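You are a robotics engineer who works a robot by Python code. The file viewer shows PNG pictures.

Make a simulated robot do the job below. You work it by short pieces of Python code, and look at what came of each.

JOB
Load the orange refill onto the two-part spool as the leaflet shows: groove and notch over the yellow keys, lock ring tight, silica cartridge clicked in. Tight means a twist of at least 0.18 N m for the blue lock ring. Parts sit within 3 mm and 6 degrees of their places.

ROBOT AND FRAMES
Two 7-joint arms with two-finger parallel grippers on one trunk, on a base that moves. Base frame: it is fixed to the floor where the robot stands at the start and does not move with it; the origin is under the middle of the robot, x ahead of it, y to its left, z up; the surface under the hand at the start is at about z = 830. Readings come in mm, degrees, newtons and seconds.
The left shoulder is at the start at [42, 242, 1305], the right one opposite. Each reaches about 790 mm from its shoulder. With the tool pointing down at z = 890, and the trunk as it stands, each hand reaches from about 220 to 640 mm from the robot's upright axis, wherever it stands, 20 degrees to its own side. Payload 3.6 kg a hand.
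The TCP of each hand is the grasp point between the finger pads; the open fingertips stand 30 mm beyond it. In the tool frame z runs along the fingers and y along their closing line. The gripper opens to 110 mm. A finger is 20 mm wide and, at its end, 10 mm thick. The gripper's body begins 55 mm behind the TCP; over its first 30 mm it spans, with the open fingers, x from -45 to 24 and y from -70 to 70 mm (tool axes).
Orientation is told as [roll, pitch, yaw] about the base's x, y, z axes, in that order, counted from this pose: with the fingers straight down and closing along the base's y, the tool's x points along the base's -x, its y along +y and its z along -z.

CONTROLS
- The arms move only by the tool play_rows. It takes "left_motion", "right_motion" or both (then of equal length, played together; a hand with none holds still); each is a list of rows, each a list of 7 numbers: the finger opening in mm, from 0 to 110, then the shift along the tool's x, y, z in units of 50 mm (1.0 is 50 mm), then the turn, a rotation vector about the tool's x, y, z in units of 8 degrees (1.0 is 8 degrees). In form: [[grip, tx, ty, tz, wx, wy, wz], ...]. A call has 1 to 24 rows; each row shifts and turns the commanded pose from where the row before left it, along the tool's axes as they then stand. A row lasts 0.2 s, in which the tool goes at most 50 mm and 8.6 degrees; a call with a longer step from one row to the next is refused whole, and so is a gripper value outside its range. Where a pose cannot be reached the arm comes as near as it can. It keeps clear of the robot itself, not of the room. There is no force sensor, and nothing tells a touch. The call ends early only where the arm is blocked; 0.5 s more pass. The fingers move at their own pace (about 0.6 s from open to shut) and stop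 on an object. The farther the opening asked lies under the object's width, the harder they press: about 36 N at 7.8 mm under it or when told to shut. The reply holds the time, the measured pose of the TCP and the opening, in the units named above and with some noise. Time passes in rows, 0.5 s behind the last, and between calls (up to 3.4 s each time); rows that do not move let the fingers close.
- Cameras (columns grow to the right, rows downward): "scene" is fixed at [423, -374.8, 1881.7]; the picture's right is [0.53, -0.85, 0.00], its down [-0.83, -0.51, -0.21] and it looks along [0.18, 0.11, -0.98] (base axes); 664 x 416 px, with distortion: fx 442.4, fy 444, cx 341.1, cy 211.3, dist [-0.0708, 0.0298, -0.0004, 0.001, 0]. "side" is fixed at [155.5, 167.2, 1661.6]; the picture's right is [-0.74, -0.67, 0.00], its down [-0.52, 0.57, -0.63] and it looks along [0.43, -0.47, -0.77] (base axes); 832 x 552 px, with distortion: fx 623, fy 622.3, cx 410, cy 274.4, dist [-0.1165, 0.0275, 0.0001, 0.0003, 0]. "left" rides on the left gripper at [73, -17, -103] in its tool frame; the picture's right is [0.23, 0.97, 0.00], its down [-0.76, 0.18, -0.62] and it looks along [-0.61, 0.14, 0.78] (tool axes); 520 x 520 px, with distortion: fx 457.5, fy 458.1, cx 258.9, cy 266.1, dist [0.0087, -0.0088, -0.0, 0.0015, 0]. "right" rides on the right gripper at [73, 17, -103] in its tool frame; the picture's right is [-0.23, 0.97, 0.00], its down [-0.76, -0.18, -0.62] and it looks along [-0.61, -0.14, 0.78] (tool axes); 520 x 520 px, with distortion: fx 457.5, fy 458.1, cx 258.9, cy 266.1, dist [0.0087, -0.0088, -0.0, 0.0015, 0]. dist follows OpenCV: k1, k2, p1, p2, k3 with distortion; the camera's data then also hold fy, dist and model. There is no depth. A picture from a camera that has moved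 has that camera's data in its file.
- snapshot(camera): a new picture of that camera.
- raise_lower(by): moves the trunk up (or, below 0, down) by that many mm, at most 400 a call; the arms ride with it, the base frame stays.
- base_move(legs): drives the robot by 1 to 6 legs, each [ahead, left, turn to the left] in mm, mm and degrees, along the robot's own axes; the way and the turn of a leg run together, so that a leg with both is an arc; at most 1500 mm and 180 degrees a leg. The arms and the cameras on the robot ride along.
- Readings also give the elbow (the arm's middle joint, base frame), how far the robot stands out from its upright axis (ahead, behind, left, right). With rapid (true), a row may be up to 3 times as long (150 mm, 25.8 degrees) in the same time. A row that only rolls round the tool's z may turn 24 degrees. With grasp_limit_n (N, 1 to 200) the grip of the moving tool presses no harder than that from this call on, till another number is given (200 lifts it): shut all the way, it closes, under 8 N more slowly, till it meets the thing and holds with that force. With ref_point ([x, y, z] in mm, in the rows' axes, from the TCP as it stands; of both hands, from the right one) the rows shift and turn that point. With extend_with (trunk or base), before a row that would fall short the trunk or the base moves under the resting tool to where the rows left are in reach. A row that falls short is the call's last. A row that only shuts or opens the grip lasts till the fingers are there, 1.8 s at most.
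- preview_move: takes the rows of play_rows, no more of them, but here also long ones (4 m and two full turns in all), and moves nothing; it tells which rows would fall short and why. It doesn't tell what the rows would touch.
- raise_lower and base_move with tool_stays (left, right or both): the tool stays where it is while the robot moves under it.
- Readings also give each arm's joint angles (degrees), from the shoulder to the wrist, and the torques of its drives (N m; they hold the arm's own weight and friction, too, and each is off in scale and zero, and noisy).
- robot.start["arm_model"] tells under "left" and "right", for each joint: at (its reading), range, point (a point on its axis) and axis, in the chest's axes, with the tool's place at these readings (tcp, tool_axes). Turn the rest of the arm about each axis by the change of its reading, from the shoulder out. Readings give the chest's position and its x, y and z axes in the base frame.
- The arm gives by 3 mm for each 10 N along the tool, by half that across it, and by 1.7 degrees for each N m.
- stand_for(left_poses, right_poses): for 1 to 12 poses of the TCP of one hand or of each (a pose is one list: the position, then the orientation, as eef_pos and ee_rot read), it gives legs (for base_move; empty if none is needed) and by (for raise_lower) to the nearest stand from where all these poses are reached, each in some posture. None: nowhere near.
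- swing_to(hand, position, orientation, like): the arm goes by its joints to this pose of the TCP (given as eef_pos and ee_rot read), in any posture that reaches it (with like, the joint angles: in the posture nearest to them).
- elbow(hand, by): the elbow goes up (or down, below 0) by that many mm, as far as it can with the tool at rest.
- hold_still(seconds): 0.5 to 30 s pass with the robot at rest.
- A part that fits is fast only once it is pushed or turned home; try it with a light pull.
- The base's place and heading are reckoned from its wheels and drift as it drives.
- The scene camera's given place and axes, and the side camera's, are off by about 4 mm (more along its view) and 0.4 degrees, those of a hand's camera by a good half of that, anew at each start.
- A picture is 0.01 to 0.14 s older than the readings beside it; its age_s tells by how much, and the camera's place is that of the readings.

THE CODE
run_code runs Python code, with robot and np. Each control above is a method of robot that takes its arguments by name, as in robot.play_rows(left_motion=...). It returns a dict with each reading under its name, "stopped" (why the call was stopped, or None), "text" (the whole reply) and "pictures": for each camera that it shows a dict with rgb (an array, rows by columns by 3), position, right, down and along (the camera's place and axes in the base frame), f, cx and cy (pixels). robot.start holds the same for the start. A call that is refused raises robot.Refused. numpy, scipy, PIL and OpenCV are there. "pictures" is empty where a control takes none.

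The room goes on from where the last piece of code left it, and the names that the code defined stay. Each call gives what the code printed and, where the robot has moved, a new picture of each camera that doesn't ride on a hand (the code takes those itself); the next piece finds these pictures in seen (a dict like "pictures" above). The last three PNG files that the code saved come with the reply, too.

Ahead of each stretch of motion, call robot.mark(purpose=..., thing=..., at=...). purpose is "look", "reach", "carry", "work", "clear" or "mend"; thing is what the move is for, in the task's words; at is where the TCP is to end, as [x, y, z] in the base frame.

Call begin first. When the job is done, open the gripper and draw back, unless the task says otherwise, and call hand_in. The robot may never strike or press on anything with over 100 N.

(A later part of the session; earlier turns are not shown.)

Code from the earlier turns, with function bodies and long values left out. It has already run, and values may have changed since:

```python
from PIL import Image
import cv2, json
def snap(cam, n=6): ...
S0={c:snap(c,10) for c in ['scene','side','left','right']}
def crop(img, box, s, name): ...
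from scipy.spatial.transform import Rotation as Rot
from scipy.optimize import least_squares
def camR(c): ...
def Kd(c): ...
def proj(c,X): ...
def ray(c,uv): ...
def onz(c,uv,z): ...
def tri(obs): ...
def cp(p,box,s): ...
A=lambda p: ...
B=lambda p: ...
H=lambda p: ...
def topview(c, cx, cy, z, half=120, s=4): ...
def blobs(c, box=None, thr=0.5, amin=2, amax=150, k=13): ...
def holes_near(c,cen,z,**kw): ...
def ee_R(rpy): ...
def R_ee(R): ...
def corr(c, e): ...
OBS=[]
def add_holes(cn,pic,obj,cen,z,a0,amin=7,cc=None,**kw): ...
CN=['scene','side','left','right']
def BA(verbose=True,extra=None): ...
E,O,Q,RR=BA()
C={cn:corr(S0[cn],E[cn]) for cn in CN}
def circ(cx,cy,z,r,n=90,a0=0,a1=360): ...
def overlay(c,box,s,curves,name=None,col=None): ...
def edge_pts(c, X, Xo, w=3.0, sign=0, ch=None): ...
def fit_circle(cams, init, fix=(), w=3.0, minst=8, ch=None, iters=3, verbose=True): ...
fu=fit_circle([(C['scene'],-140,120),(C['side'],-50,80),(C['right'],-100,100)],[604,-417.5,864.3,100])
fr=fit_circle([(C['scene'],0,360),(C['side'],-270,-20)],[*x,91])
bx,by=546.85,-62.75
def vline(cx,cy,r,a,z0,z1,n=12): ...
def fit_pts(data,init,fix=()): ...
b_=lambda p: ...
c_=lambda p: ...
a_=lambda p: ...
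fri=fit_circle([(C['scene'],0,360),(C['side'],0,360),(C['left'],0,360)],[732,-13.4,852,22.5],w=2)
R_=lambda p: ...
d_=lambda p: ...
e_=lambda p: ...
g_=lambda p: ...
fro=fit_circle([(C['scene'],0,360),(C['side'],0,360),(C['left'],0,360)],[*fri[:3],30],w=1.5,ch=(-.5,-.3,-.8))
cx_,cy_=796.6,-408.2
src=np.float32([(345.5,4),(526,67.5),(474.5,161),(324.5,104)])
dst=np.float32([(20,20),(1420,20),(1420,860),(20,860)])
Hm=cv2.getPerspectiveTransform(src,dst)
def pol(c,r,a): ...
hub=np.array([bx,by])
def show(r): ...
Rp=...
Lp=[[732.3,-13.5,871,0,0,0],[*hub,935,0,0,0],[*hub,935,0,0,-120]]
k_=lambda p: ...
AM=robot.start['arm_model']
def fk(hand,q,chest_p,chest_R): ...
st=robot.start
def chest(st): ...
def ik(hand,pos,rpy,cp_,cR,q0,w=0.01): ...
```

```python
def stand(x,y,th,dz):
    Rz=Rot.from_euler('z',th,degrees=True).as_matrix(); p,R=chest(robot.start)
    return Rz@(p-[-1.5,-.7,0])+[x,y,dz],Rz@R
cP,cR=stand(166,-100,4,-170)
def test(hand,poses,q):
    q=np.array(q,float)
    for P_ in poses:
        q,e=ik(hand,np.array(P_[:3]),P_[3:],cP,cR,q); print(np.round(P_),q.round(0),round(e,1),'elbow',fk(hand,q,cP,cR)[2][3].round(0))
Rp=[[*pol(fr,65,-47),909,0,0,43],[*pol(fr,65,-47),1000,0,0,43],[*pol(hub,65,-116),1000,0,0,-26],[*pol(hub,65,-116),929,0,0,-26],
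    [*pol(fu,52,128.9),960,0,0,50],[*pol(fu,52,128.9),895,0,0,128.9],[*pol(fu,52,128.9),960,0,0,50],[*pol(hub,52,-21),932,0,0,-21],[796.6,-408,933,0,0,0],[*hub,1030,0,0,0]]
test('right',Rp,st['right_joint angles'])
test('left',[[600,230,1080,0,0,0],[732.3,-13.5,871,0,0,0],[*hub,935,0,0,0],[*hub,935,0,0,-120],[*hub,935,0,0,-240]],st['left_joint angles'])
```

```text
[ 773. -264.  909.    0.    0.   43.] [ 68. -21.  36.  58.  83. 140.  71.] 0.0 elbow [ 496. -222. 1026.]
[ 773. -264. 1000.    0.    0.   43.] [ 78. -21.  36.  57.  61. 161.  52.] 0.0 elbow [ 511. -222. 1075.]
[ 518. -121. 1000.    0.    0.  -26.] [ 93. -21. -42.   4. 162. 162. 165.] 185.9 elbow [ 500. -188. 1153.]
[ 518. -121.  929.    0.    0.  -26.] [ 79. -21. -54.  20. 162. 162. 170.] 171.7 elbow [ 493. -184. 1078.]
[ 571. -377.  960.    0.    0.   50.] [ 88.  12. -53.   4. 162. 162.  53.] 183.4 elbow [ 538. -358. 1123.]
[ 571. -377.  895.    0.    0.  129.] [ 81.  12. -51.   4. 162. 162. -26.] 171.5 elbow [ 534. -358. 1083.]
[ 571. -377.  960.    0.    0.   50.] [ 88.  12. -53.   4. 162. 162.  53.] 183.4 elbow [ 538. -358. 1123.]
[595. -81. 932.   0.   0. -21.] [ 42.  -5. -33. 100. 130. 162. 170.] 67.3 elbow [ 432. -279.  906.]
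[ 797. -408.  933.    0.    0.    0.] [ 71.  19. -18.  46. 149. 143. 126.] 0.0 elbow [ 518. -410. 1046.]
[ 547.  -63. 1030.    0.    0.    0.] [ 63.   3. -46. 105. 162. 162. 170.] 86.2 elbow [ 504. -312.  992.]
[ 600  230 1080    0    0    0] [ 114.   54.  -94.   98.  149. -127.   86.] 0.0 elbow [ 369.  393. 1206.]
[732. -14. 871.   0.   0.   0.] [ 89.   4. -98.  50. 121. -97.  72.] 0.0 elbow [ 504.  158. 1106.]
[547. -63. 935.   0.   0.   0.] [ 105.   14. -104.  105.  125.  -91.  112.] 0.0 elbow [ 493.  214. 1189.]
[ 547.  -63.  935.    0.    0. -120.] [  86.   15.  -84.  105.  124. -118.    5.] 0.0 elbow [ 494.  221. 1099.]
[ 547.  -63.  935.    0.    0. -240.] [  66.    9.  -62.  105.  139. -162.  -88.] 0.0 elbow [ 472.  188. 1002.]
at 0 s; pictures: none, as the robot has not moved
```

```python
def swivel(pts):
    s,e,w=pts[1],pts[3],pts[5]; a=(w-s)/np.linalg.norm(w-s); v=(e-s)-((e-s)@a)*a
    d=np.array([0,0,-1.]); d-=(d@a)*a; d/=np.linalg.norm(d)
    return np.degrees(np.arctan2(np.cross(d,v)@a,d@v))
def ik2(hand,pos,rpy,cp_,cR,q0,sw):
    Rt=ee_R(rpy); rg=np.array(AM[hand]['range']).copy(); rg[6]=[-400,400]; rg[4]=[-400,400]
    def f(q):
        p,R,pts=fk(hand,q,cp_,cR)
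        return np.r_[p-pos,np.degrees(Rot.from_matrix(R@Rt.T).as_rotvec())*3,((swivel(pts)-sw+180)%360-180)]
    s=least_squares(f,np.clip(q0,rg[:,0]+1.1,rg[:,1]-1.1),bounds=(rg[:,0]+1,rg[:,1]-1),max_nfev=60)
    q=s.x; q[[4,6]]=(q[[4,6]]+180)%360-180
    return q,np.linalg.norm(s.fun)
for h in ('left','right'): print(h,swivel(fk(h,st[h+'_joint angles'],*chest(st))[2]))
for sw in (-60,-90,-110):
  for q0 in ([90,20,-80,70,170,100,90],[90,20,-80,70,30,-100,0]):
    print('sw',sw)
    for P_ in Rp:
        q,e=ik2('right',np.array(P_[:3]),P_[3:],cP,cR,np.array(q0,float),sw); print(np.round(P_),q.round(0),round(e,1),fk('right',q,cP,cR)[2][3].round(0))
```

```text
left 103.55063983065047
right 57.18189527827319
sw -60
[ 773. -264.  909.    0.    0.   43.] [  76.   20.  -58.   58. -163.  126.  126.] 0.0 [ 522. -401. 1057.]
[ 773. -264. 1000.    0.    0.   43.] [  85.   20.  -58.   57. -169.  141.  117.] 0.0 [ 532. -399. 1105.]
[ 518. -121. 1000.    0.    0.  -26.] [  76.   16.  -61.  116. -169.  163. -129.] 2.7 [ 526. -379. 1057.]
[ 518. -121.  929.    0.    0.  -26.] [  66.   18.  -65.  117. -172.  153. -125.] 0.0 [ 507. -388. 1006.]
[ 571. -377.  960.    0.    0.   50.] [  51.   55.  -33.  121. -175.  163.  112.] 0.0 [ 400. -571. 1021.]
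[ 571. -377.  895.    0.    0.  129.] [  39.   53.  -31.  120. -172.  147.   42.] 0.0 [ 378. -568.  986.]
[ 571. -377.  960.    0.    0.   50.] [  51.   55.  -33.  121. -175.  163.  112.] 0.0 [ 400. -571. 1021.]
[595. -81. 932.   0.   0. -21.] [  71.   10.  -65.   95. -169.  145. -137.] 0.0 [ 520. -345. 1028.]
[ 797. -408.  933.    0.    0.    0.] [  80.   30.  -55.   46. -162.  125.  150.] 0.0 [ 513. -451. 1084.]
[ 547.  -63. 1030.    0.    0.    0.] [  82.    6.  -62.  100. -171.  163. -160.] 3.3 [ 535. -321. 1087.]
sw -60
[ 773. -264.  909.    0.    0.   43.] [  76.   20.  -58.   58.  106. -126.   36.] 0.0 [ 522. -401. 1057.]
[ 773. -264. 1000.    0.    0.   43.] [  85.   20.  -58.   57.  121. -141.   46.] 0.0 [ 532. -399. 1105.]
[ 518. -121. 1000.    0.    0.  -26.] [  76.   16.  -61.  116.  158. -163. -162.] 2.7 [ 526. -379. 1057.]
[ 518. -121.  929.    0.    0.  -26.] [  66.   18.  -65.  117.  137. -153. -176.] 0.0 [ 507. -388. 1006.]
[ 571. -377.  960.    0.    0.   50.] [  51.   55.  -33.  121.  152. -163.   78.] 0.0 [ 400. -571. 1021.]
[ 571. -377.  895.    0.    0.  129.] [  39.   53.  -31.  120.  127. -147.  -19.] 0.0 [ 377. -568.  986.]
[ 571. -377.  960.    0.    0.   50.] [  51.   55.  -33.  121.  152. -163.   78.] 0.0 [ 400. -571. 1021.]
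[595. -81. 932.   0.   0. -21.] [  71.   10.  -65.   95.  126. -145.  158.] 0.0 [ 520. -345. 1028.]
[ 797. -408.  933.    0.    0.    0.] [  80.   30.  -55.   46.  106. -125.   58.] 0.0 [ 513. -451. 1084.]
[ 547.  -63. 1030.    0.    0.    0.] [  82.    6.  -62.  100.  156. -163.  167.] 3.3 [ 535. -321. 1087.]
sw -90
[ 773. -264.  909.    0.    0.   43.] [  90.   24.  -90.   58. -125.  105.  142.] 0.0 [ 528. -417. 1116.]
[ 773. -264. 1000.    0.    0.   43.] [  99.   24.  -90.   57. -126.  117.  135.] 0.0 [ 528. -415. 1164.]
[ 518. -121. 1000.    0.    0.  -26.] [  99.   23.  -85.  116. -121.  115.  -94.] 0.0 [ 529. -409. 1165.]
[ 518. -121.  929.    0.    0.  -26.] [  92.   23.  -91.  117. -127.  108.  -90.] 0.0 [ 530. -410. 1126.]
[ 571. -377.  960.    0.    0.   50.] [  97.   67.  -91.  121. -124.  111.  151.] 0.0 [ 391. -603. 1143.]
[ 571. -377.  895.    0.    0.  129.] [  82.   67.  -86.  120. -130.  104.   75.] 0.0 [ 391. -602. 1107.]
[ 571. -377.  960.    0.    0.   50.] [  97.   67.  -91.  121. -124.  111.  151.] 0.0 [ 391. -603. 1143.]
[595. -81. 932.   0.   0. -21.] [  92.   14.  -91.   95. -126.  108. -109.] 0.0 [ 538. -365. 1128.]
[ 797. -408.  933.    0.    0.    0.] [  92.   33.  -90.   46. -125.  108.  162.] 0.0 [ 513. -463. 1129.]
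[ 547.  -63. 1030.    0.    0.    0.] [ 101.   11.  -83.  100. -122.  120. -127.] 0.0 [ 535. -349. 1181.]
sw -90
[ 773. -264.  909.    0.    0.   43.] [  90.   24.  -90.   58.  121. -105.   28.] 0.0 [ 528. -417. 1116.]
[ 773. -264. 1000.    0.    0.   43.] [  99.   24.  -90.   57.  132. -117.   34.] 0.0 [ 528. -415. 1164.]
[ 518. -121. 1000.    0.    0.  -26.] [  99.   23.  -85.  116.  136. -115.  162.] 0.0 [ 529. -409. 1165.]
[ 518. -121.  929.    0.    0.  -26.] [  92.   23.  -91.  117.  122. -108.  159.] 0.0 [ 530. -410. 1126.]
[ 571. -377.  960.    0.    0.   50.] [  97.   67.  -91.  121.  128. -111.   43.] 0.0 [ 391. -603. 1143.]
[ 571. -377.  895.    0.    0.  129.] [  82.   67.  -86.  120.  116. -104.  -39.] 0.0 [ 391. -602. 1107.]
[ 571. -377.  960.    0.    0.   50.] [  97.   67.  -91.  121.  128. -111.   43.] 0.0 [ 391. -603. 1143.]
[595. -81. 932.   0.   0. -21.] [  92.   14.  -91.   95.  123. -108.  140.] 0.0 [ 538. -365. 1128.]
[ 797. -408.  933.    0.    0.    0.] [  92.   33.  -90.   46.  124. -108.   51.] 0.0 [ 513. -463. 1129.]
[ 547.  -63. 1030.    0.    0.    0.] [ 101.   11.  -83.  100.  140. -120.  134.] 0.0 [ 535. -349. 1181.]
sw -110
[ 773. -264.  909.    0.    0.   43.] [ 100.   22. -112.   58. -102.   92.  146.] 0.0 [ 530. -409. 1157.]
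[ 773. -264. 1000.    0.    0.   43.] [ 109.   22. -111.   57. -102.  103.  140.] 0.0 [ 523. -408. 1203.]
[ 518. -121. 1000.    0.    0.  -26.] [ 116.   21. -103.  116. -100.   92.  -87.] 0.0 [ 511. -405. 1246.]
[ 518. -121.  929.    0.    0.  -26.] [ 109.   20. -109.  117. -107.   85.  -81.] 0.0 [ 525. -397. 1208.]
[ 571. -377.  960.    0.    0.   50.] [ 133.   61. -134.  121. -104.   87.  160.] 0.0 [ 389. -588. 1227.]
[ 571. -377.  895.    0.    0.  129.] [ 119.   61. -131.  120. -112.   81.   86.] 0.0 [ 404. -589. 1190.]
[ 571. -377.  960.    0.    0.   50.] [ 133.   61. -134.  121. -104.   87.  160.] 0.0 [ 389. -588. 1227.]
[595. -81. 932.   0.   0. -21.] [ 107.   12. -108.   95. -104.   88. -102.] 0.0 [ 532. -354. 1196.]
[ 797. -408.  933.    0.    0.    0.] [ 101.   32. -113.   46. -102.   97.  166.] 0.0 [ 514. -458. 1159.]
[ 547.  -63. 1030.    0.    0.    0.] [ 116.   11. -100.  100.  -99.   98. -121.] 0.0 [ 516. -349. 1251.]
sw -110
[ 773. -264.  909.    0.    0.   43.] [ 100.   22. -112.   58.  133.  -92.   21.] 0.0 [ 530. -409. 1157.]
[ 773. -264. 1000.    0.    0.   43.] [ 109.   22. -111.   57.  142. -103.   25.] 0.0 [ 523. -408. 1204.]
[ 518. -121. 1000.    0.    0.  -26.] [ 116.   21. -103.  116.  135.  -92.  147.] 0.0 [ 511. -405. 1246.]
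[ 518. -121.  929.    0.    0.  -26.] [ 109.   20. -109.  117.  122.  -85.  148.] 0.0 [ 525. -397. 1208.]
[ 571. -377.  960.    0.    0.   50.] [ 133.   61. -134.  121.  127.  -87.   31.] 0.0 [ 389. -588. 1227.]
[ 571. -377.  895.    0.    0.  129.] [ 119.   61. -131.  120.  115.  -81.  -48.] 0.0 [ 404. -589. 1190.]
[ 571. -377.  960.    0.    0.   50.] [ 133.   61. -134.  121.  127.  -87.   31.] 0.0 [ 389. -588. 1227.]
[595. -81. 932.   0.   0. -21.] [ 107.   12. -108.   95.  128.  -88.  130.] 0.0 [ 532. -354. 1196.]
[ 797. -408.  933.    0.    0.    0.] [ 101.   32. -113.   46.  138.  -97.   45.] 0.0 [ 514. -458. 1159.]
[ 547.  -63. 1030.    0.    0.    0.] [ 116.   11. -100.  100.  141.  -98.  119.] 0.0 [ 516. -349. 1251.]
at 0 s; pictures: none, as the robot has not moved
```

```python
c0P,c0R=chest(robot.start)
pre=np.array([*pol(fr,65,-42),1000]); 
qd,e=ik2('right',pre,[0,0,48],cP,cR,np.array([90,24,-90,58,121,-105,28.]),-95); print(qd,e)
p,R,pts=fk('right',qd,c0P,c0R); print(p,R_ee(R)); sw_p,sw_r=p,R_ee(R)
q0=np.array(st['right_joint angles'])
for t in np.linspace(0,1,11):
    p,R,pts=fk('right',q0+(qd-q0)*t,c0P,c0R); print(round(t,1),p.round(0),R[:,2].round(2),pts[3].round(0),pts[5].round(0), round(np.linalg.norm(p-(np.array(st['right_eef_pos'])*(1-t)+sw_p*t))))
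```

```text
[ 101.42   22.13  -94.95   54.71  134.29 -113.23   25.64] 5.305293070712235e-12
[ 597.13 -202.42 1170.  ] [ 0. -0. 44.]
0.0 [ 429. -373. 1130.] [ 0.  0. -1.] [ 316. -139. 1194.] [ 429. -374. 1320.] 2
0.1 [ 444. -433. 1236.] [-0.02 -0.48 -0.88] [ 329. -158. 1213.] [ 447. -342. 1403.] 128
0.2 [ 466. -464. 1383.] [ 0.07 -0.89 -0.46] [ 339. -176. 1232.] [ 453. -295. 1470.] 275
0.3 [ 488. -424. 1546.] [ 0.17 -0.97  0.17] [ 346. -194. 1251.] [ 456. -239. 1515.] 417
0.4 [ 508. -304. 1673.] [ 0.25 -0.64  0.72] [ 351. -211. 1269.] [ 459. -182. 1535.] 527
0.5 [ 528. -139. 1713.] [ 0.31 -0.04  0.95] [ 354. -228. 1285.] [ 469. -132. 1532.] 582
0.6 [ 557.    9. 1650.] [0.36 0.57 0.74] [ 355. -246. 1299.] [ 488.  -99. 1510.] 570
0.7 [ 590.   83. 1514.] [0.4  0.89 0.21] [ 354. -265. 1312.] [ 514.  -87. 1474.] 492
0.8 [ 615.   58. 1357.] [ 0.38  0.83 -0.4 ] [ 351. -286. 1324.] [ 544. -100. 1433.] 357
0.9 [ 619.  -50. 1232.] [ 0.24  0.47 -0.85] [ 346. -308. 1334.] [ 574. -140. 1393.] 187
1.0 [ 597. -202. 1170.] [-0.  0. -1.] [ 339. -332. 1343.] [ 597. -202. 1360.] 0
at 0 s; pictures: none, as the robot has not moved
```

```python
robot.mark(purpose='reach',thing='orange refill',at=[float(v) for v in [*pol(fr,65,-42),909]])
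try:
    r=robot.swing_to(hand='right',position=[597,-202,1170],orientation=[0,0,44],like=[101,22,-95,55,134,-113,26])
    print(r['text'])
except robot.Refused as e:
    print('refused',e)
```

```text
t: 7.6
left_eef_pos: [469.8, 51.6, 1279.7]
left_ee_rot: [0.1, 0.1, 0.2]
left_width: 110.0
left_joint angles: [118.3, 15.7, -94.8, 80.5, 152.9, -118.0, 104.9]
left_joint torques: [16.11, 2.51, 9.21, -1.49, 0.04, 0.26, -0.23]
left_elbow: [324.6, 297.6, 1427.9]
right_eef_pos: [597.1, -202.4, 1170.0]
right_ee_rot: [-0.2, 0.0, 43.8]
right_width: 110.0
right_joint angles: [101.7, 22.5, -95.0, 55.7, 134.3, -113.2, 26.4]
right_joint torques: [18.63, -0.2, 6.17, -0.07, 0.15, 0.03, 0.04]
right_elbow: [339.2, -334.7, 1343.9]
trunk travel left (down, up): [-419.0, 344.0]
robot x, y, heading: [-1.5, -0.7, -0.0]
stands out: [653.0, 283.0, 364.0, 402.0]
chest position: [24.1, 0.5, 1305.4]
chest axes: [[0.998, 0.0, -0.0631], [0.0, 1.0, 0.0], [0.0631, 0.0, 0.998]]
at 8 s; pictures: scene, side
```

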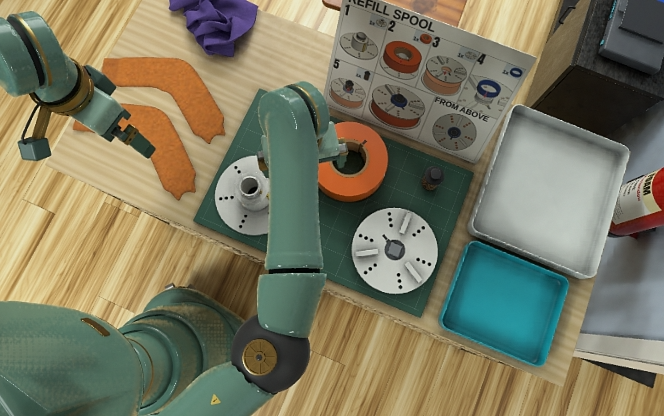

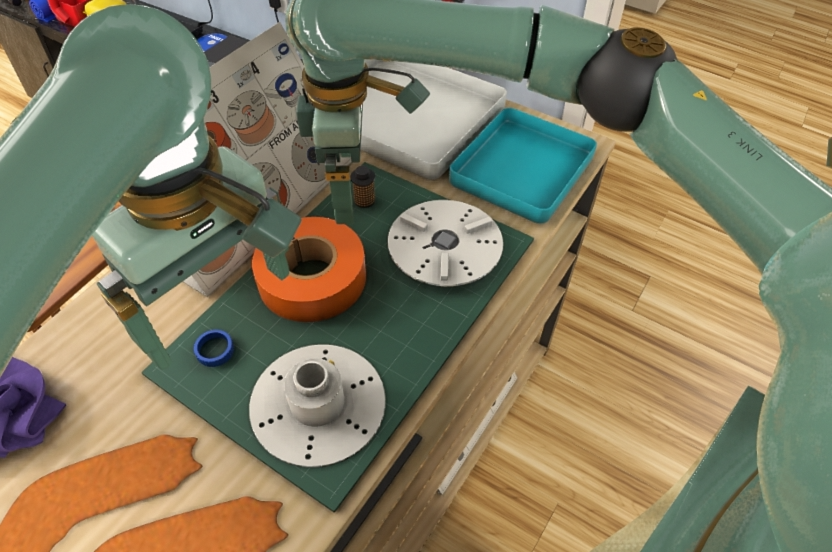

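```python
S1={c:snap(c,8) for c in CN}
for c in ('left','right'): print(S1[c]['position'],S1[c]['right'],S1[c]['along'])
Image.fromarray(S1['right']['rgb']).resize((1040,1040),Image.BICUBIC).save('a.png')
r=robot.base_move(legs=[[163,-105,4]]); print(r['text'])
```

```text
[ 396.4   34.4 1383.2] [-0.23  0.97 -0.  ] [ 0.61  0.14 -0.78]
[ 533.5 -239.4 1274.8] [-0.51  0.86 -0.  ] [ 0.54  0.32 -0.78]
t: 10.6
left_eef_pos: [641.8, -12.5, 1280.5]
left_ee_rot: [0.0, -0.1, 4.4]
left_width: 110.0
left_joint angles: [118.3, 15.7, -94.8, 80.5, 152.9, -118.0, 104.9]
left_joint torques: [15.88, 3.29, 9.03, -1.16, 0.01, 0.26, -0.28]
left_elbow: [481.4, 221.1, 1430.0]
right_eef_pos: [788.3, -256.4, 1169.7]
right_ee_rot: [-0.1, 0.0, 48.0]
right_width: 110.0
right_joint angles: [101.7, 22.5, -95.0, 55.7, 134.4, -113.2, 26.4]
right_joint torques: [18.37, 0.07, 5.72, -0.37, 0.04, 0.13, 0.14]
right_elbow: [541.6, -405.0, 1341.2]
trunk travel left (down, up): [-418.0, 345.0]
robot x, y, heading: [182.3, -98.8, 4.3]
stands out: [653.0, 315.0, 364.0, 402.0]
chest position: [201.2, -95.9, 1304.3]
chest axes: [[0.9954, 0.0732, -0.0626], [-0.0733, 0.9973, -0.0003], [0.0624, 0.0049, 0.998]]
at 11 s; pictures: scene, side, a.png
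```

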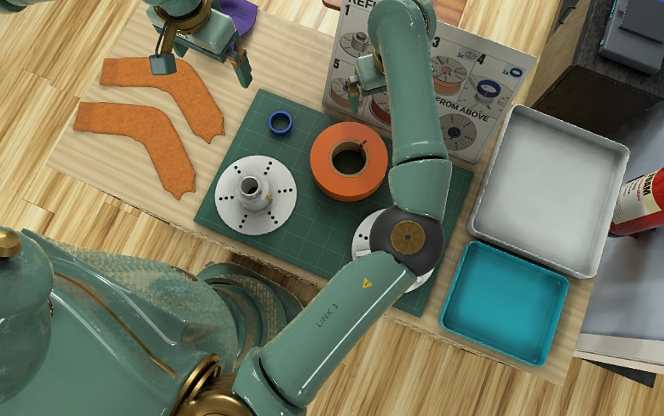

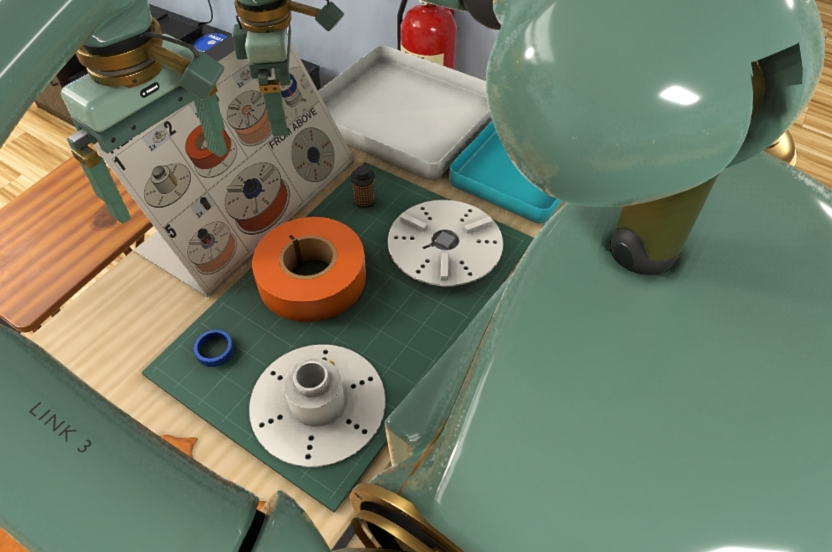

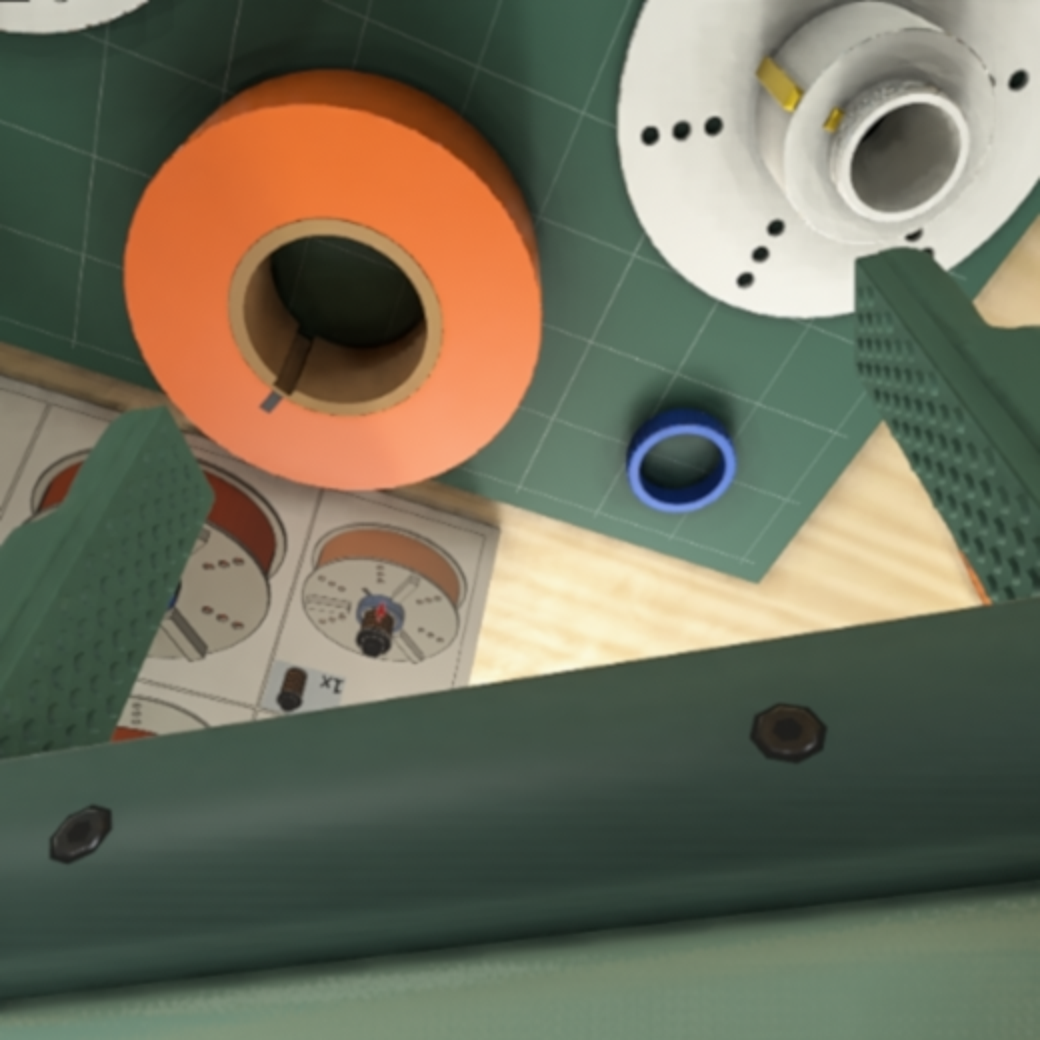

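```python
S2={c:snap(c,8) for c in CN}
st2=r
def moved(c,dx,dy,th):
    Rz=Rot.from_euler('z',th,degrees=True).as_matrix(); d=dict(c)
    d['position']=Rz.T@(c['position']-[dx,dy,0])
    for k in('right','down','along'): d[k]=Rz.T@c[k]
    return d
ca=moved(C['side'],-1.5,-.7,0); cb=moved(C['side'],182.3,-98.8,4.3)
print(tri([(ca,(751,387)),(cb,(387,421))]))
print(tri([(ca,(762,285)),(cb,(361,486))]))
crop(S2['scene']['rgb'],(0,200,400,416),3.5,'a.png')
Image.fromarray(np.hstack([S2['left']['rgb'],S2['right']['rgb']])).resize((1560,780),Image.BICUBIC).save('b.png')
```

```text
(array([  94.73,  162.57, 1561.81]), [array([ 246.05, 1084.3 ]), array([ -43.66, -318.68])])
(array([  79.45,  227.59, 1664.2 ]), [array([-470.71, -648.8 ]), array([-469.15, -936.55])])
at 11 s; pictures: a.png, b.png
```

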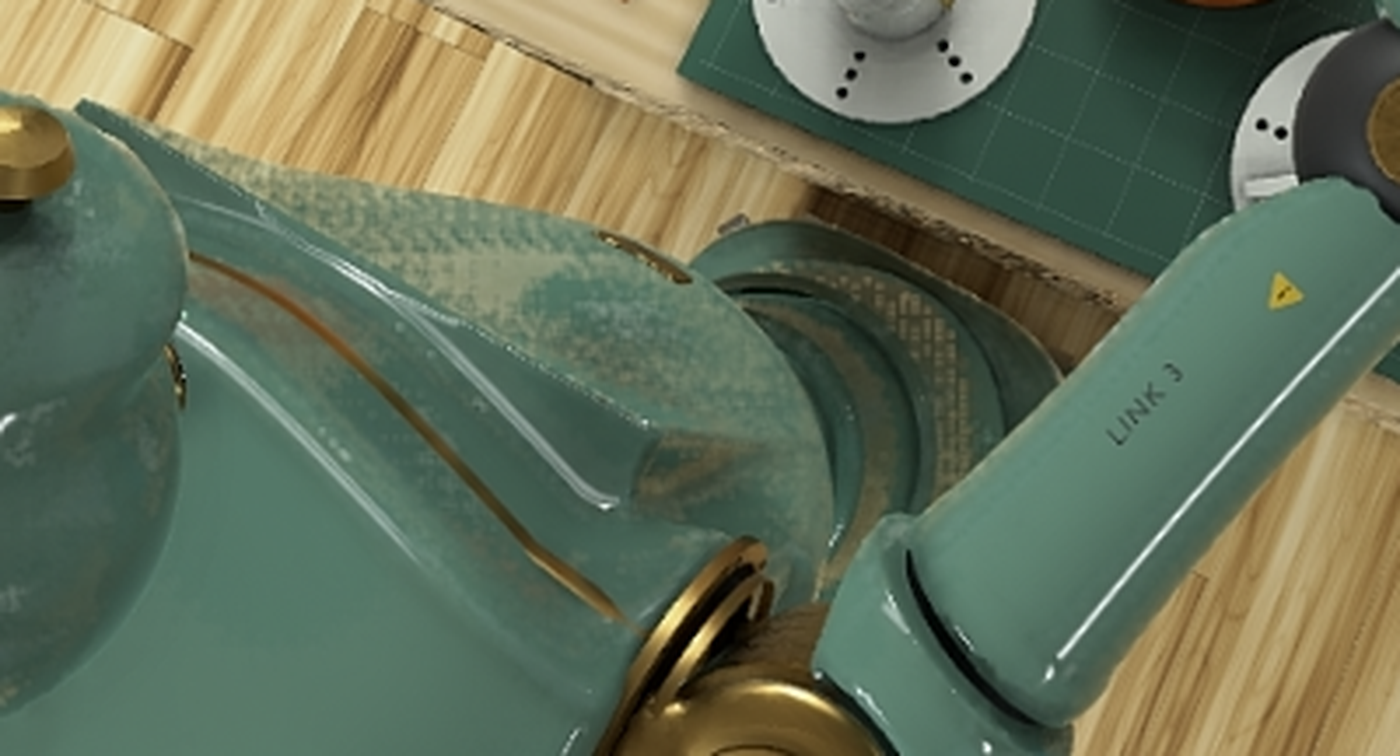

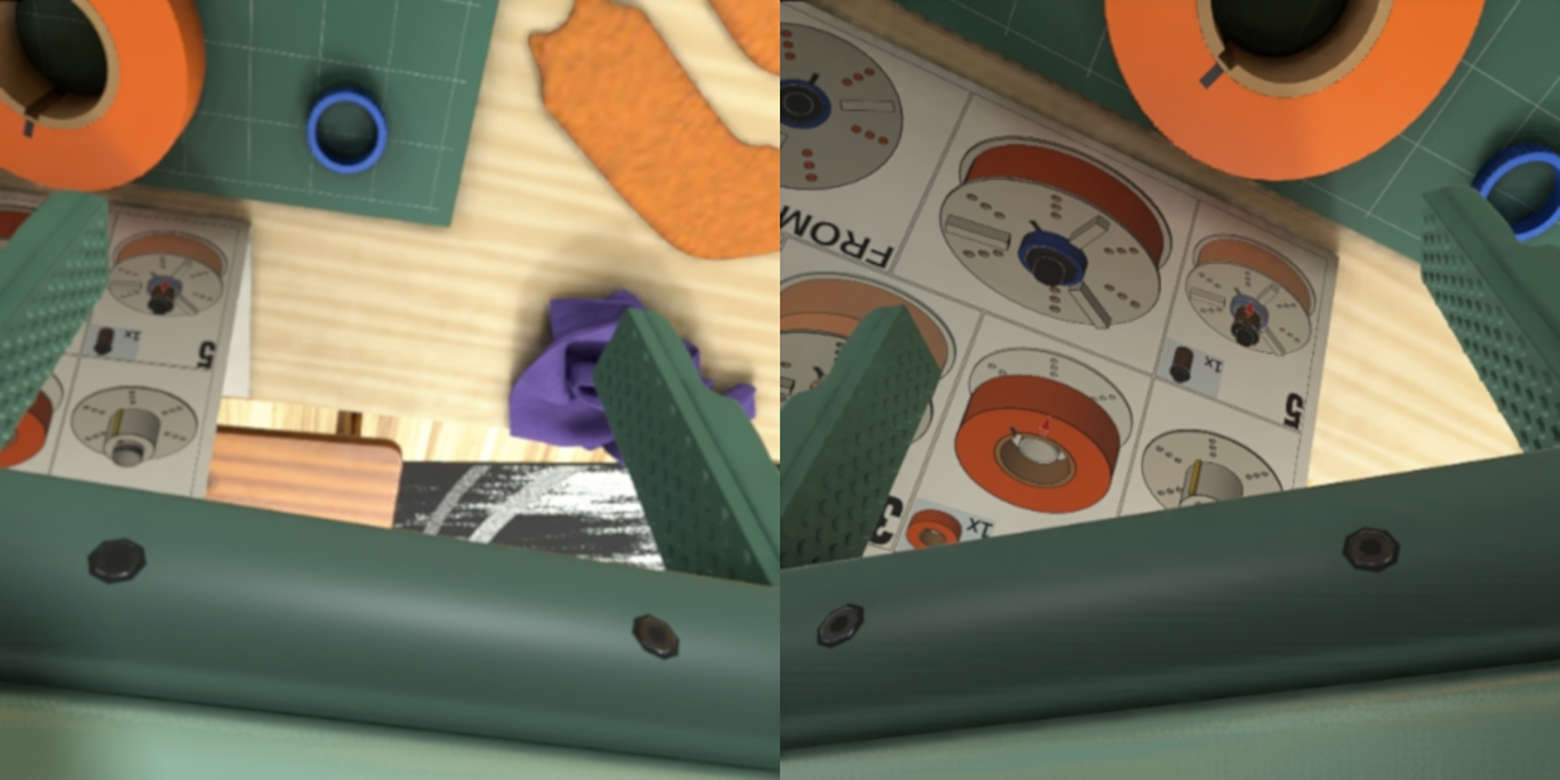

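```python
print(tri([(C['scene'],k_((80,105))),(C['side'],(387,421))]))
r=robot.raise_lower(by=-170); print(r['text'])
S3={c:snap(c,8) for c in CN}; st3=r
Image.fromarray(np.hstack([S3['left']['rgb'],S3['right']['rgb']])).resize((1560,780),Image.BICUBIC).save('b.png')
```

```text
(array([ 282.88,   43.01, 1302.95]), [array([ 0.07, -0.91]), array([1.9 , 0.53])])
t: 13.4
left_eef_pos: [641.5, -14.8, 1111.1]
left_ee_rot: [0.0, -0.1, 4.3]
left_width: 110.0
left_joint angles: [135.3, 18.5, -102.7, 93.0, 155.6, -106.5, 104.0]
left_joint torques: [13.7, 2.6, 8.4, -2.32, -0.07, 0.31, -0.23]
left_elbow: [500.5, 239.9, 1298.2]
right_eef_pos: [789.2, -256.0, 1001.2]
right_ee_rot: [0.1, 0.0, 48.0]
right_width: 110.0
right_joint angles: [106.5, 31.4, -87.4, 74.9, 133.3, -118.7, 40.1]
right_joint torques: [17.04, -0.63, 6.94, -0.13, 0.04, 0.13, -0.03]
right_elbow: [574.9, -450.5, 1157.1]
trunk travel left (down, up): [-248.0, 515.0]
robot x, y, heading: [182.0, -98.7, 4.3]
stands out: [654.0, 315.0, 379.0, 447.0]
chest position: [249.6, -93.5, 1135.7]
chest axes: [[0.9778, 0.0718, -0.1971], [-0.0732, 0.9973, 0.0], [0.1965, 0.0144, 0.9804]]
at 13 s; pictures: scene, side, b.png
```

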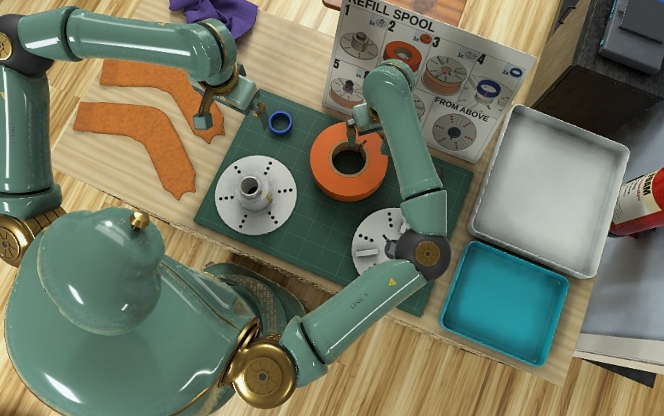

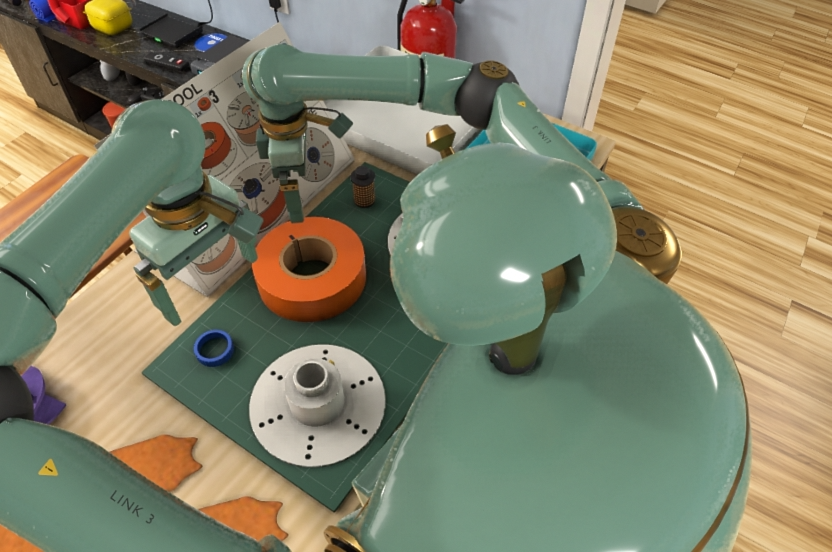

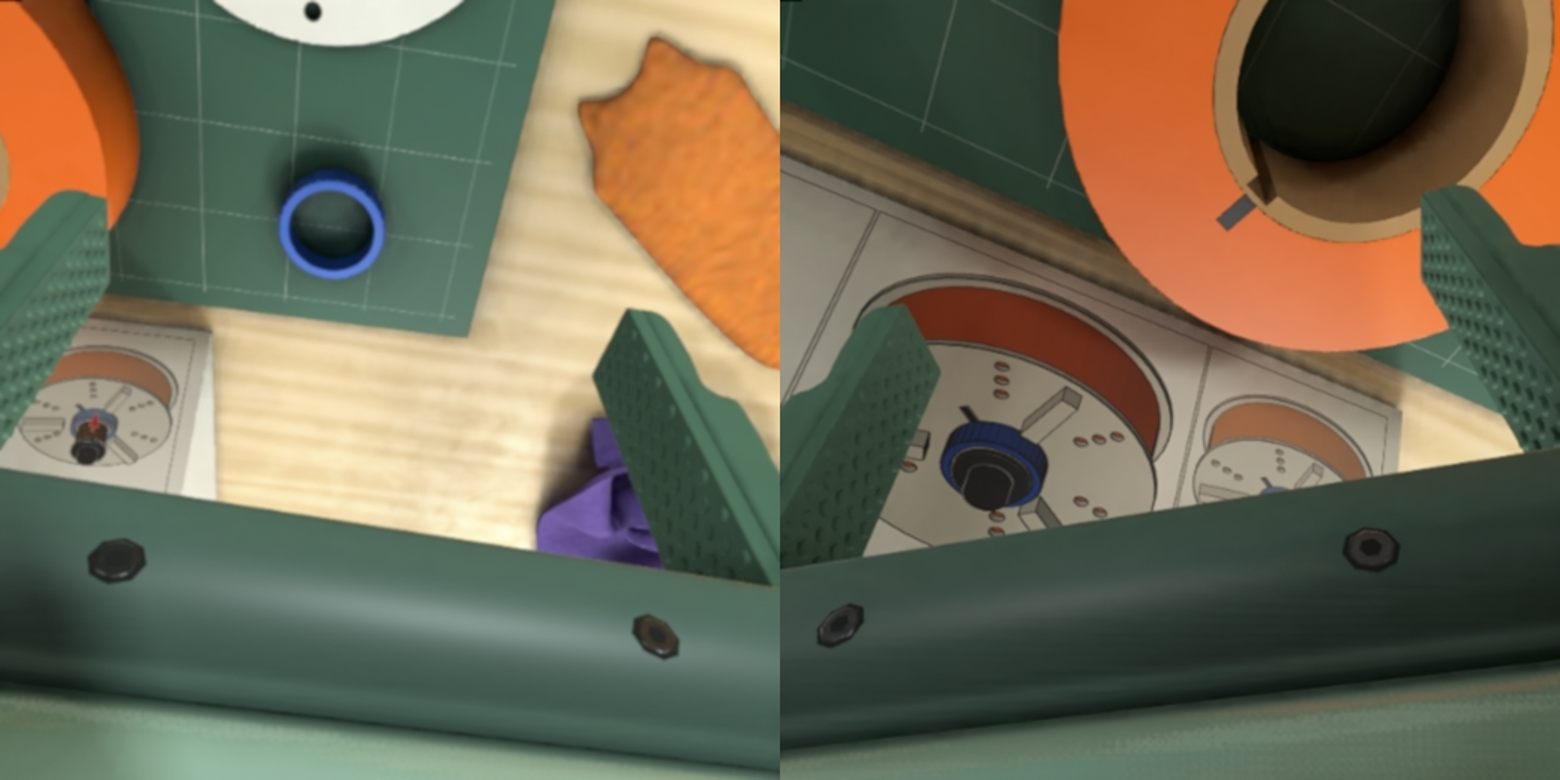

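```python
np.set_printoptions(precision=3,suppress=True,linewidth=170)
for i in range(3):
    p=robot.snapshot(camera='right')['pictures']['right']; print(p['position'],p['right'],p['along'],p['age_s'])
def mount(c,pos,rot):
    R=ee_R(rot); return R.T@(c['position']-pos), camR(c)@R
sts={'0':robot.start,'2':st2,'3':st3}
for h in('left','right'):
    for k,S in (('0',S0),('2',S2),('3',S3)):
        t,M=mount(S[h],np.array(sts[k][h+'_eef_pos']),sts[k][h+'_ee_rot']); print(h,k,t,M.ravel())
print([ (k,type(v)) for k,v in st3.items()][:8], st3['right_eef_pos'])
```

```text
[ 727.4 -298.9 1103.8] [-0.573  0.82   0.004] [ 0.507  0.358 -0.783] 0.073
[ 727.4 -298.9 1103.8] [-0.573  0.82   0.004] [ 0.507  0.358 -0.783] 0.073
[ 727.4 -298.9 1103.8] [-0.573  0.82   0.004] [ 0.507  0.358 -0.783] 0.073
left 0 [  73.56   -16.763 -103.429] [ 0.225  0.974  0.003 -0.763  0.178 -0.622 -0.606  0.138  0.783]
left 2 [  71.524  -16.849 -103.225] [ 0.226  0.974 -0.    -0.764  0.177 -0.62  -0.604  0.14   0.784]
left 3 [  73.118  -14.545 -102.728] [ 0.227  0.974 -0.002 -0.761  0.176 -0.624 -0.607  0.143  0.781]
right 0 [  74.231   17.67  -104.   ] [-0.224  0.975 -0.    -0.763 -0.175 -0.623 -0.607 -0.139  0.783]
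right 2 [  71.985   17.893 -104.731] [-0.227  0.974 -0.001 -0.762 -0.178 -0.623 -0.606 -0.141  0.783]
right 3 [  73.233   17.4   -102.57 ] [-0.226  0.974 -0.002 -0.763 -0.178 -0.622 -0.606 -0.139  0.783]
[('stopped', <class 'NoneType'>), ('text', <class 'str'>), ('t', <class 'float'>), ('left_eef_pos', <class 'list'>), ('left_ee_rot', <class 'list'>), ('left_width', <class 'float'>), ('left_joint angles', <class 'list'>), ('left_joint torques', <class 'list'>)] [789.2, -256.0, 1001.2]
at 13 s; pictures: none, as the robot has not moved
```

```python
def mountR(h):
    s=1 if h=='left' else -1; a=np.radians(13.05); t=np.radians(38.48)
    right=np.array([s*np.sin(a),np.cos(a),0]); hz=np.array([-np.cos(a),s*np.sin(a),0])
    along=hz*np.sin(t)+np.array([0,0,np.cos(t)]); down=np.cross(along,right)
    return np.array([right,down,along])
MT={'left':np.array([73.,-16.9,-103.2]),'right':np.array([73.,16.9,-103.2])}
def tcp_of(h,c):
    R=camR(c).T@mountR(h); return c['position']-R@MT[h],R
def toolcam(h,c,e=np.zeros(6)):
    d=dict(c); d['position']=MT[h].copy(); d['right'],d['down'],d['along']=mountR(h); return corr(d,e)
for h in('left','right'):
    for S in (S0,S1,S2,S3):
        p,R=tcp_of(h,S[h]); print(h,p,R_ee(R))
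ims=[]
for h in ('right','left'):
    tc=toolcam(h,S3[h]); row=[]
    for sy in (-1,1):
        X=np.array([[10,55*sy,30],[-10,55*sy,30],[10,65*sy,30],[0,55*sy,30],[10,55*sy,0],[-10,55*sy,0]]); u=proj(tc,X); print(h,sy,u.round(1).tolist())
        c0=u[3].round().astype(int); box=(c0[0]-45,c0[1]-45,c0[0]+45,c0[1]+45)
        tc['rgb']=np.clip((S0[h]['rgb']/255.)**0.7*255,0,255).astype(np.uint8)
        row.append(overlay(tc,box,7,[X])); print(box)
    ims.append(np.hstack(row))
Image.fromarray(np.vstack(ims)).save('a.png')
```

```text
left [ 469.364   51.109 1279.992] [-0.055 -0.007  0.164]
left [ 469.302   51.419 1279.95 ] [-0.053  0.027  0.168]
left [ 642.988  -12.362 1280.328] [-0.012  0.054  4.414]
left [ 641.334  -12.117 1110.791] [ 0.126 -0.199  4.382]
right [ 430.25  -373.193 1131.034] [ 0.003 -0.027  0.001]
right [ 598.238 -201.204 1171.771] [-0.12  -0.107 43.703]
right [ 788.278 -254.966 1171.258] [-0.067 -0.03  47.939]
right [ 788.475 -255.684 1000.518] [ 0.242  0.009 47.995]
right -1 [[91.6, 199.7], [116.5, 247.0], [64.2, 205.5], [104.5, 224.2], [61.2, 253.8], [92.8, 304.3]]
(np.int64(60), np.int64(179), np.int64(150), np.int64(269))
right 1 [[430.8, 126.8], [430.7, 185.1], [465.7, 119.3], [430.7, 157.2], [466.4, 173.5], [462.8, 238.1]]
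(np.int64(386), np.int64(112), np.int64(476), np.int64(202))
left -1 [[87.7, 127.1], [87.8, 185.3], [53.1, 119.7], [87.7, 157.5], [52.3, 173.7], [55.8, 238.2]]
(np.int64(43), np.int64(112), np.int64(133), np.int64(202))
left 1 [[426.8, 199.5], [401.7, 246.9], [454.4, 205.4], [413.8, 224.1], [457.4, 253.8], [425.6, 304.4]]
(np.int64(369), np.int64(179), np.int64(459), np.int64(269))
at 13 s; pictures: a.png
```

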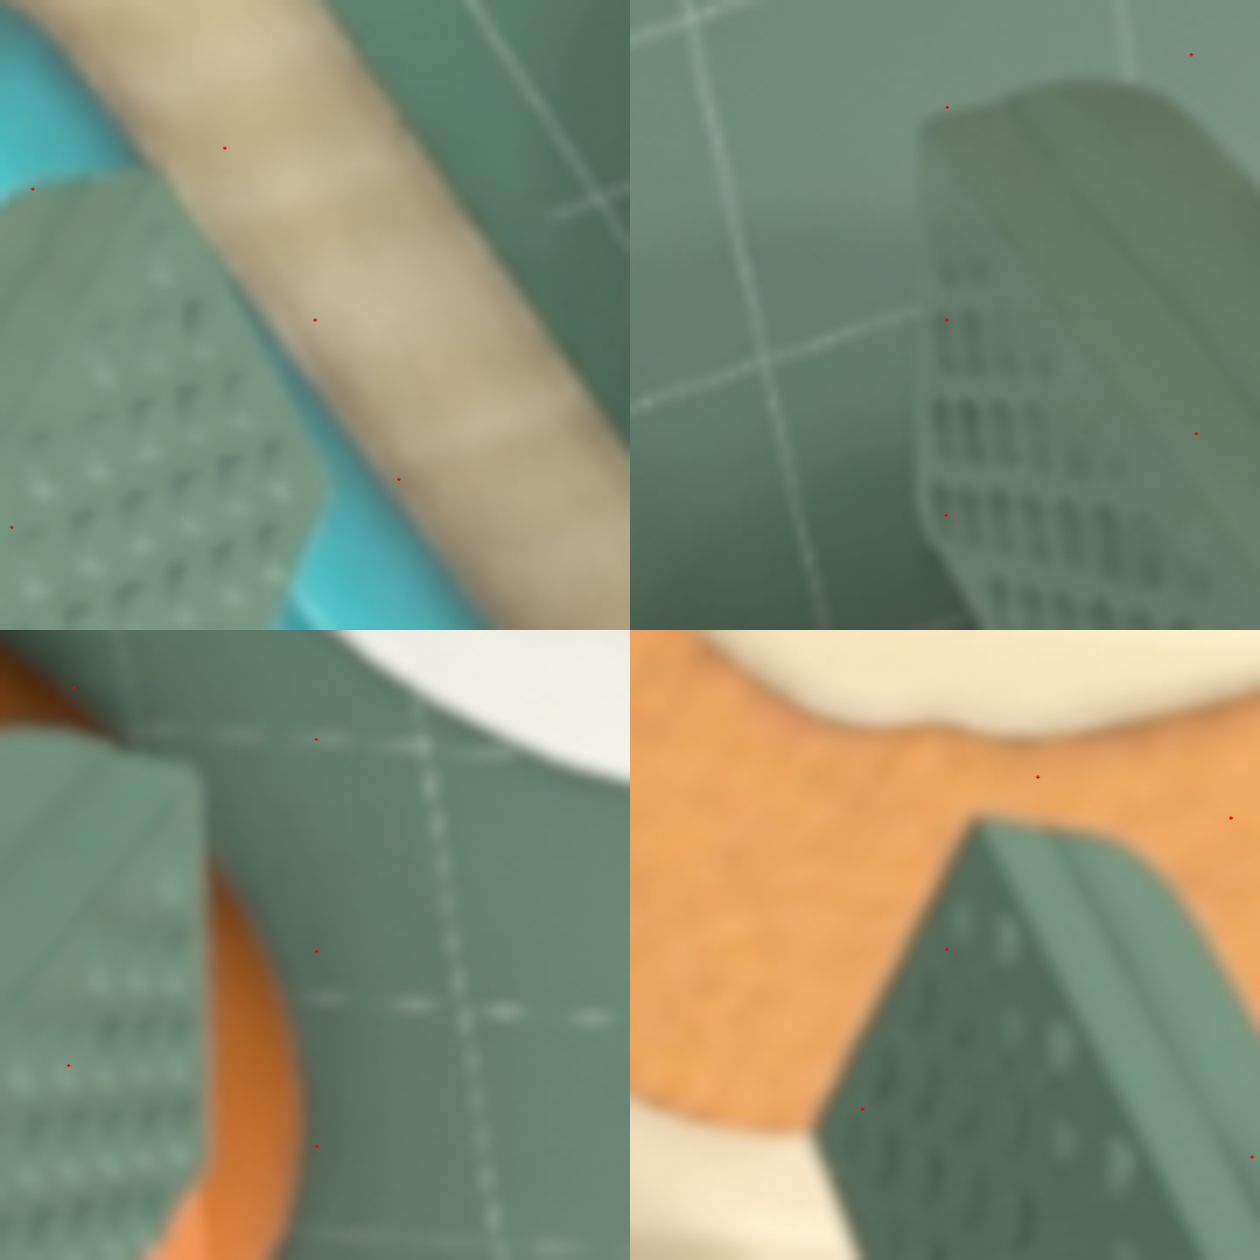

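```python
TIP={'right':[((10,-55,30),cp((158,166),(60,179),7)),((-10,-55,30),cp((336,485),(60,179),7)),((10,55,30),cp((291,119),(386,112),7)),((-10,55,30),cp((288,520),(386,112),7))],
     'left':[((10,-55,30),cp((203,139),(43,112),7)),((-10,-55,30),cp((213,535),(43,112),7)),((10,55,30),cp((345,185),(369,179),7)),((-10,55,30),cp((182,503),(369,179),7))]}
class Model:
    def __init__(s):
        s.v={}; s.pr={}; s.pics={}; s.obs=[]
    def par(s,n,v,sig=None,mean=None):
        s.v[n]=np.array(v,float)
        if sig is not None: s.pr[n]=(np.array(v if mean is None else mean,float),np.array(sig,float)*np.ones(len(s.v[n])))
    def addpic(s,key,cn,pic,pre=False):
        s.pics[key]=(cn,pic,pre)
        if cn in('left','right'): s.par('n_'+key,np.zeros(6),[.4,.4,.4,.06,.06,.06])
    def cam(s,key,v=None):
        v=v or s.v; cn,pic,pre=s.pics[key]
        c=corr(pic,v['e_'+cn]+(v['n_'+key] if 'n_'+key in v else 0))
        if pre:
            D=v['D']; a=np.radians(D[2]); Rz=np.array([[np.cos(a),-np.sin(a),0],[np.sin(a),np.cos(a),0],[0,0,1]])
            c['position']=Rz@(c['position']-[180,-100,0])+[180+D[0],-100+D[1],0]
            for k in('right','down','along'): c[k]=Rz@c[k]
        return c
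    def res(s,v,detail=False):
        cams={k:s.cam(k,v) for k in s.pics}; out=[]
        for n,(m,sg) in s.pr.items(): out.append((v[n]-m)/sg)
        det=[]
        for name,key,fn in s.obs:
            r=np.ravel(fn(v,cams.get(key))); out.append(r); det.append((name,key,len(r),np.sqrt(np.mean(r**2)).round(2)))
        return det if detail else np.concatenate(out)
    def solve(s,show=()):
        names=list(s.v); sz=np.cumsum([0]+[len(s.v[n]) for n in names])
        un=lambda x:{n:x[sz[i]:sz[i+1]] for i,n in enumerate(names)}
        so=least_squares(lambda x:s.res(un(x)),np.concatenate([s.v[n] for n in names]),loss='soft_l1',f_scale=2,x_scale='jac',max_nfev=25)
        s.v=un(so.x.copy()); sd=un(np.sqrt(np.diag(np.linalg.pinv(so.jac.T@so.jac)))); s.sd=sd
        for n in names:
            if not n.startswith('r_') and (not show or n in show): print(n,s.v[n].round(2),'+-',sd[n].round(2))
M=Model()
for cn in('scene','side'): M.par('e_'+cn,E[cn],[4,4,6,.4,.4,.4],np.zeros(6))
for cn in('left','right'): M.par('e_'+cn,E[cn],[2.3,2.3,3.3,.23,.23,.23],np.zeros(6))
M.par('D',[0,0,0],[6,6,.5]); M.par('rr',[58,72,86],.1); M.par('tip',[1,0,0],[.04,.4,.6])
M.par('base',O['base']); M.par('up',O['up']); M.par('refill',[*fr[:3],-12]); M.par('ring',fri[:3]); M.par('neck',[918])
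M.par('rad',[91.65,40.6,23.9,29.5,19.55,100]) # refill out,in, ring in,out, neck in, flange
for cn in CN: M.addpic(cn+'0',cn,S0[cn],True)
M.addpic('right1','right',S1['right'],True)
for i,S in((2,S2),(3,S3)):
    for h in('left','right'): M.addpic(h+str(i),h,S[h])
def obs_holes(M,key,obj,j,k,uv,sg=0.25):
    j=np.array(j);k=np.array(k);uv=np.array(uv)
    def fn(v,c):
        o=v[obj]; a=np.radians(o[3]+60*k); rr=v['rr'][j]
        return (proj(c,np.c_[o[0]+rr*np.cos(a),o[1]+rr*np.sin(a),np.full(len(j),o[2])])-uv)/sg
    M.obs.append(('holes '+obj,key,fn))
gr={}
for o in OBS: gr.setdefault((o[0]+'0',o[2]),[]).append(o)
for (key,obj),g in gr.items(): obs_holes(M,key,obj,[q[3] for q in g],[q[4] for q in g],[q[5] for q in g],0.25 if obj=='base' else 0.4)
for h in TIP:
    def fn(v,c,h=h):
        tc=toolcam(h,S0[h],v['e_'+h]); X=np.array([t[0] for t in TIP[h]],float); t=v['tip']
        X=X*[t[0],1,1]+np.c_[np.zeros(4),np.sign(X[:,1])*t[1],np.full(4,t[2])]
        return (proj(tc,X)-np.array([t[1] for t in TIP[h]]))/0.7
    M.obs.append(('tips',h,fn))
M.solve(show=('e_left','e_right','tip','base','up','e_scene','e_side'))
print(M.res(M.v,True))
```

```text
code21:32: RuntimeWarning: invalid value encountered in sqrt
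  s.v=un(so.x.copy()); sd=un(np.sqrt(np.diag(np.linalg.pinv(so.jac.T@so.jac)))); s.sd=sd
e_scene [ 1.17 -0.81  0.71  0.07  0.36 -0.06] +- [3.26 3.27 1.87 0.18 0.18 0.11]
e_side [ 0.39 -0.09  2.19  0.07 -0.01 -0.18] +- [2.63 2.62 1.56 0.14 0.14 0.13]
e_left [ 3.88 -1.45  1.84  0.01 -0.07  0.  ] +- [0.42 0.52 1.1  0.13 0.14 0.09]
e_right [ 1.9  -0.54  1.83  0.05  0.11 -0.06] +- [0.48 0.55 1.1  0.15 0.16 0.09]
tip [ 0.96  0.28 -0.19] +- [0.01 0.38 0.59]
base [547.67 -60.64 838.7    9.06] +- [6.09 6.85 1.32 0.51]
up [ 605.39 -416.18  861.55   38.98] +- [6.66 7.11 1.4  0.51]
[('holes base', 'scene0', 32, np.float64(0.24)), ('holes base', 'side0', 28, np.float64(0.19)), ('holes base', 'left0', 24, np.float64(0.17)), ('holes up', 'scene0', 36, np.float64(0.11)), ('holes up', 'side0', 22, np.float64(0.15)), ('holes up', 'right0', 36, np.float64(0.12)), ('tips', 'right', 8, np.float64(0.37)), ('tips', 'left', 8, np.float64(0.3))]
at 13 s; pictures: none, as the robot has not moved
```

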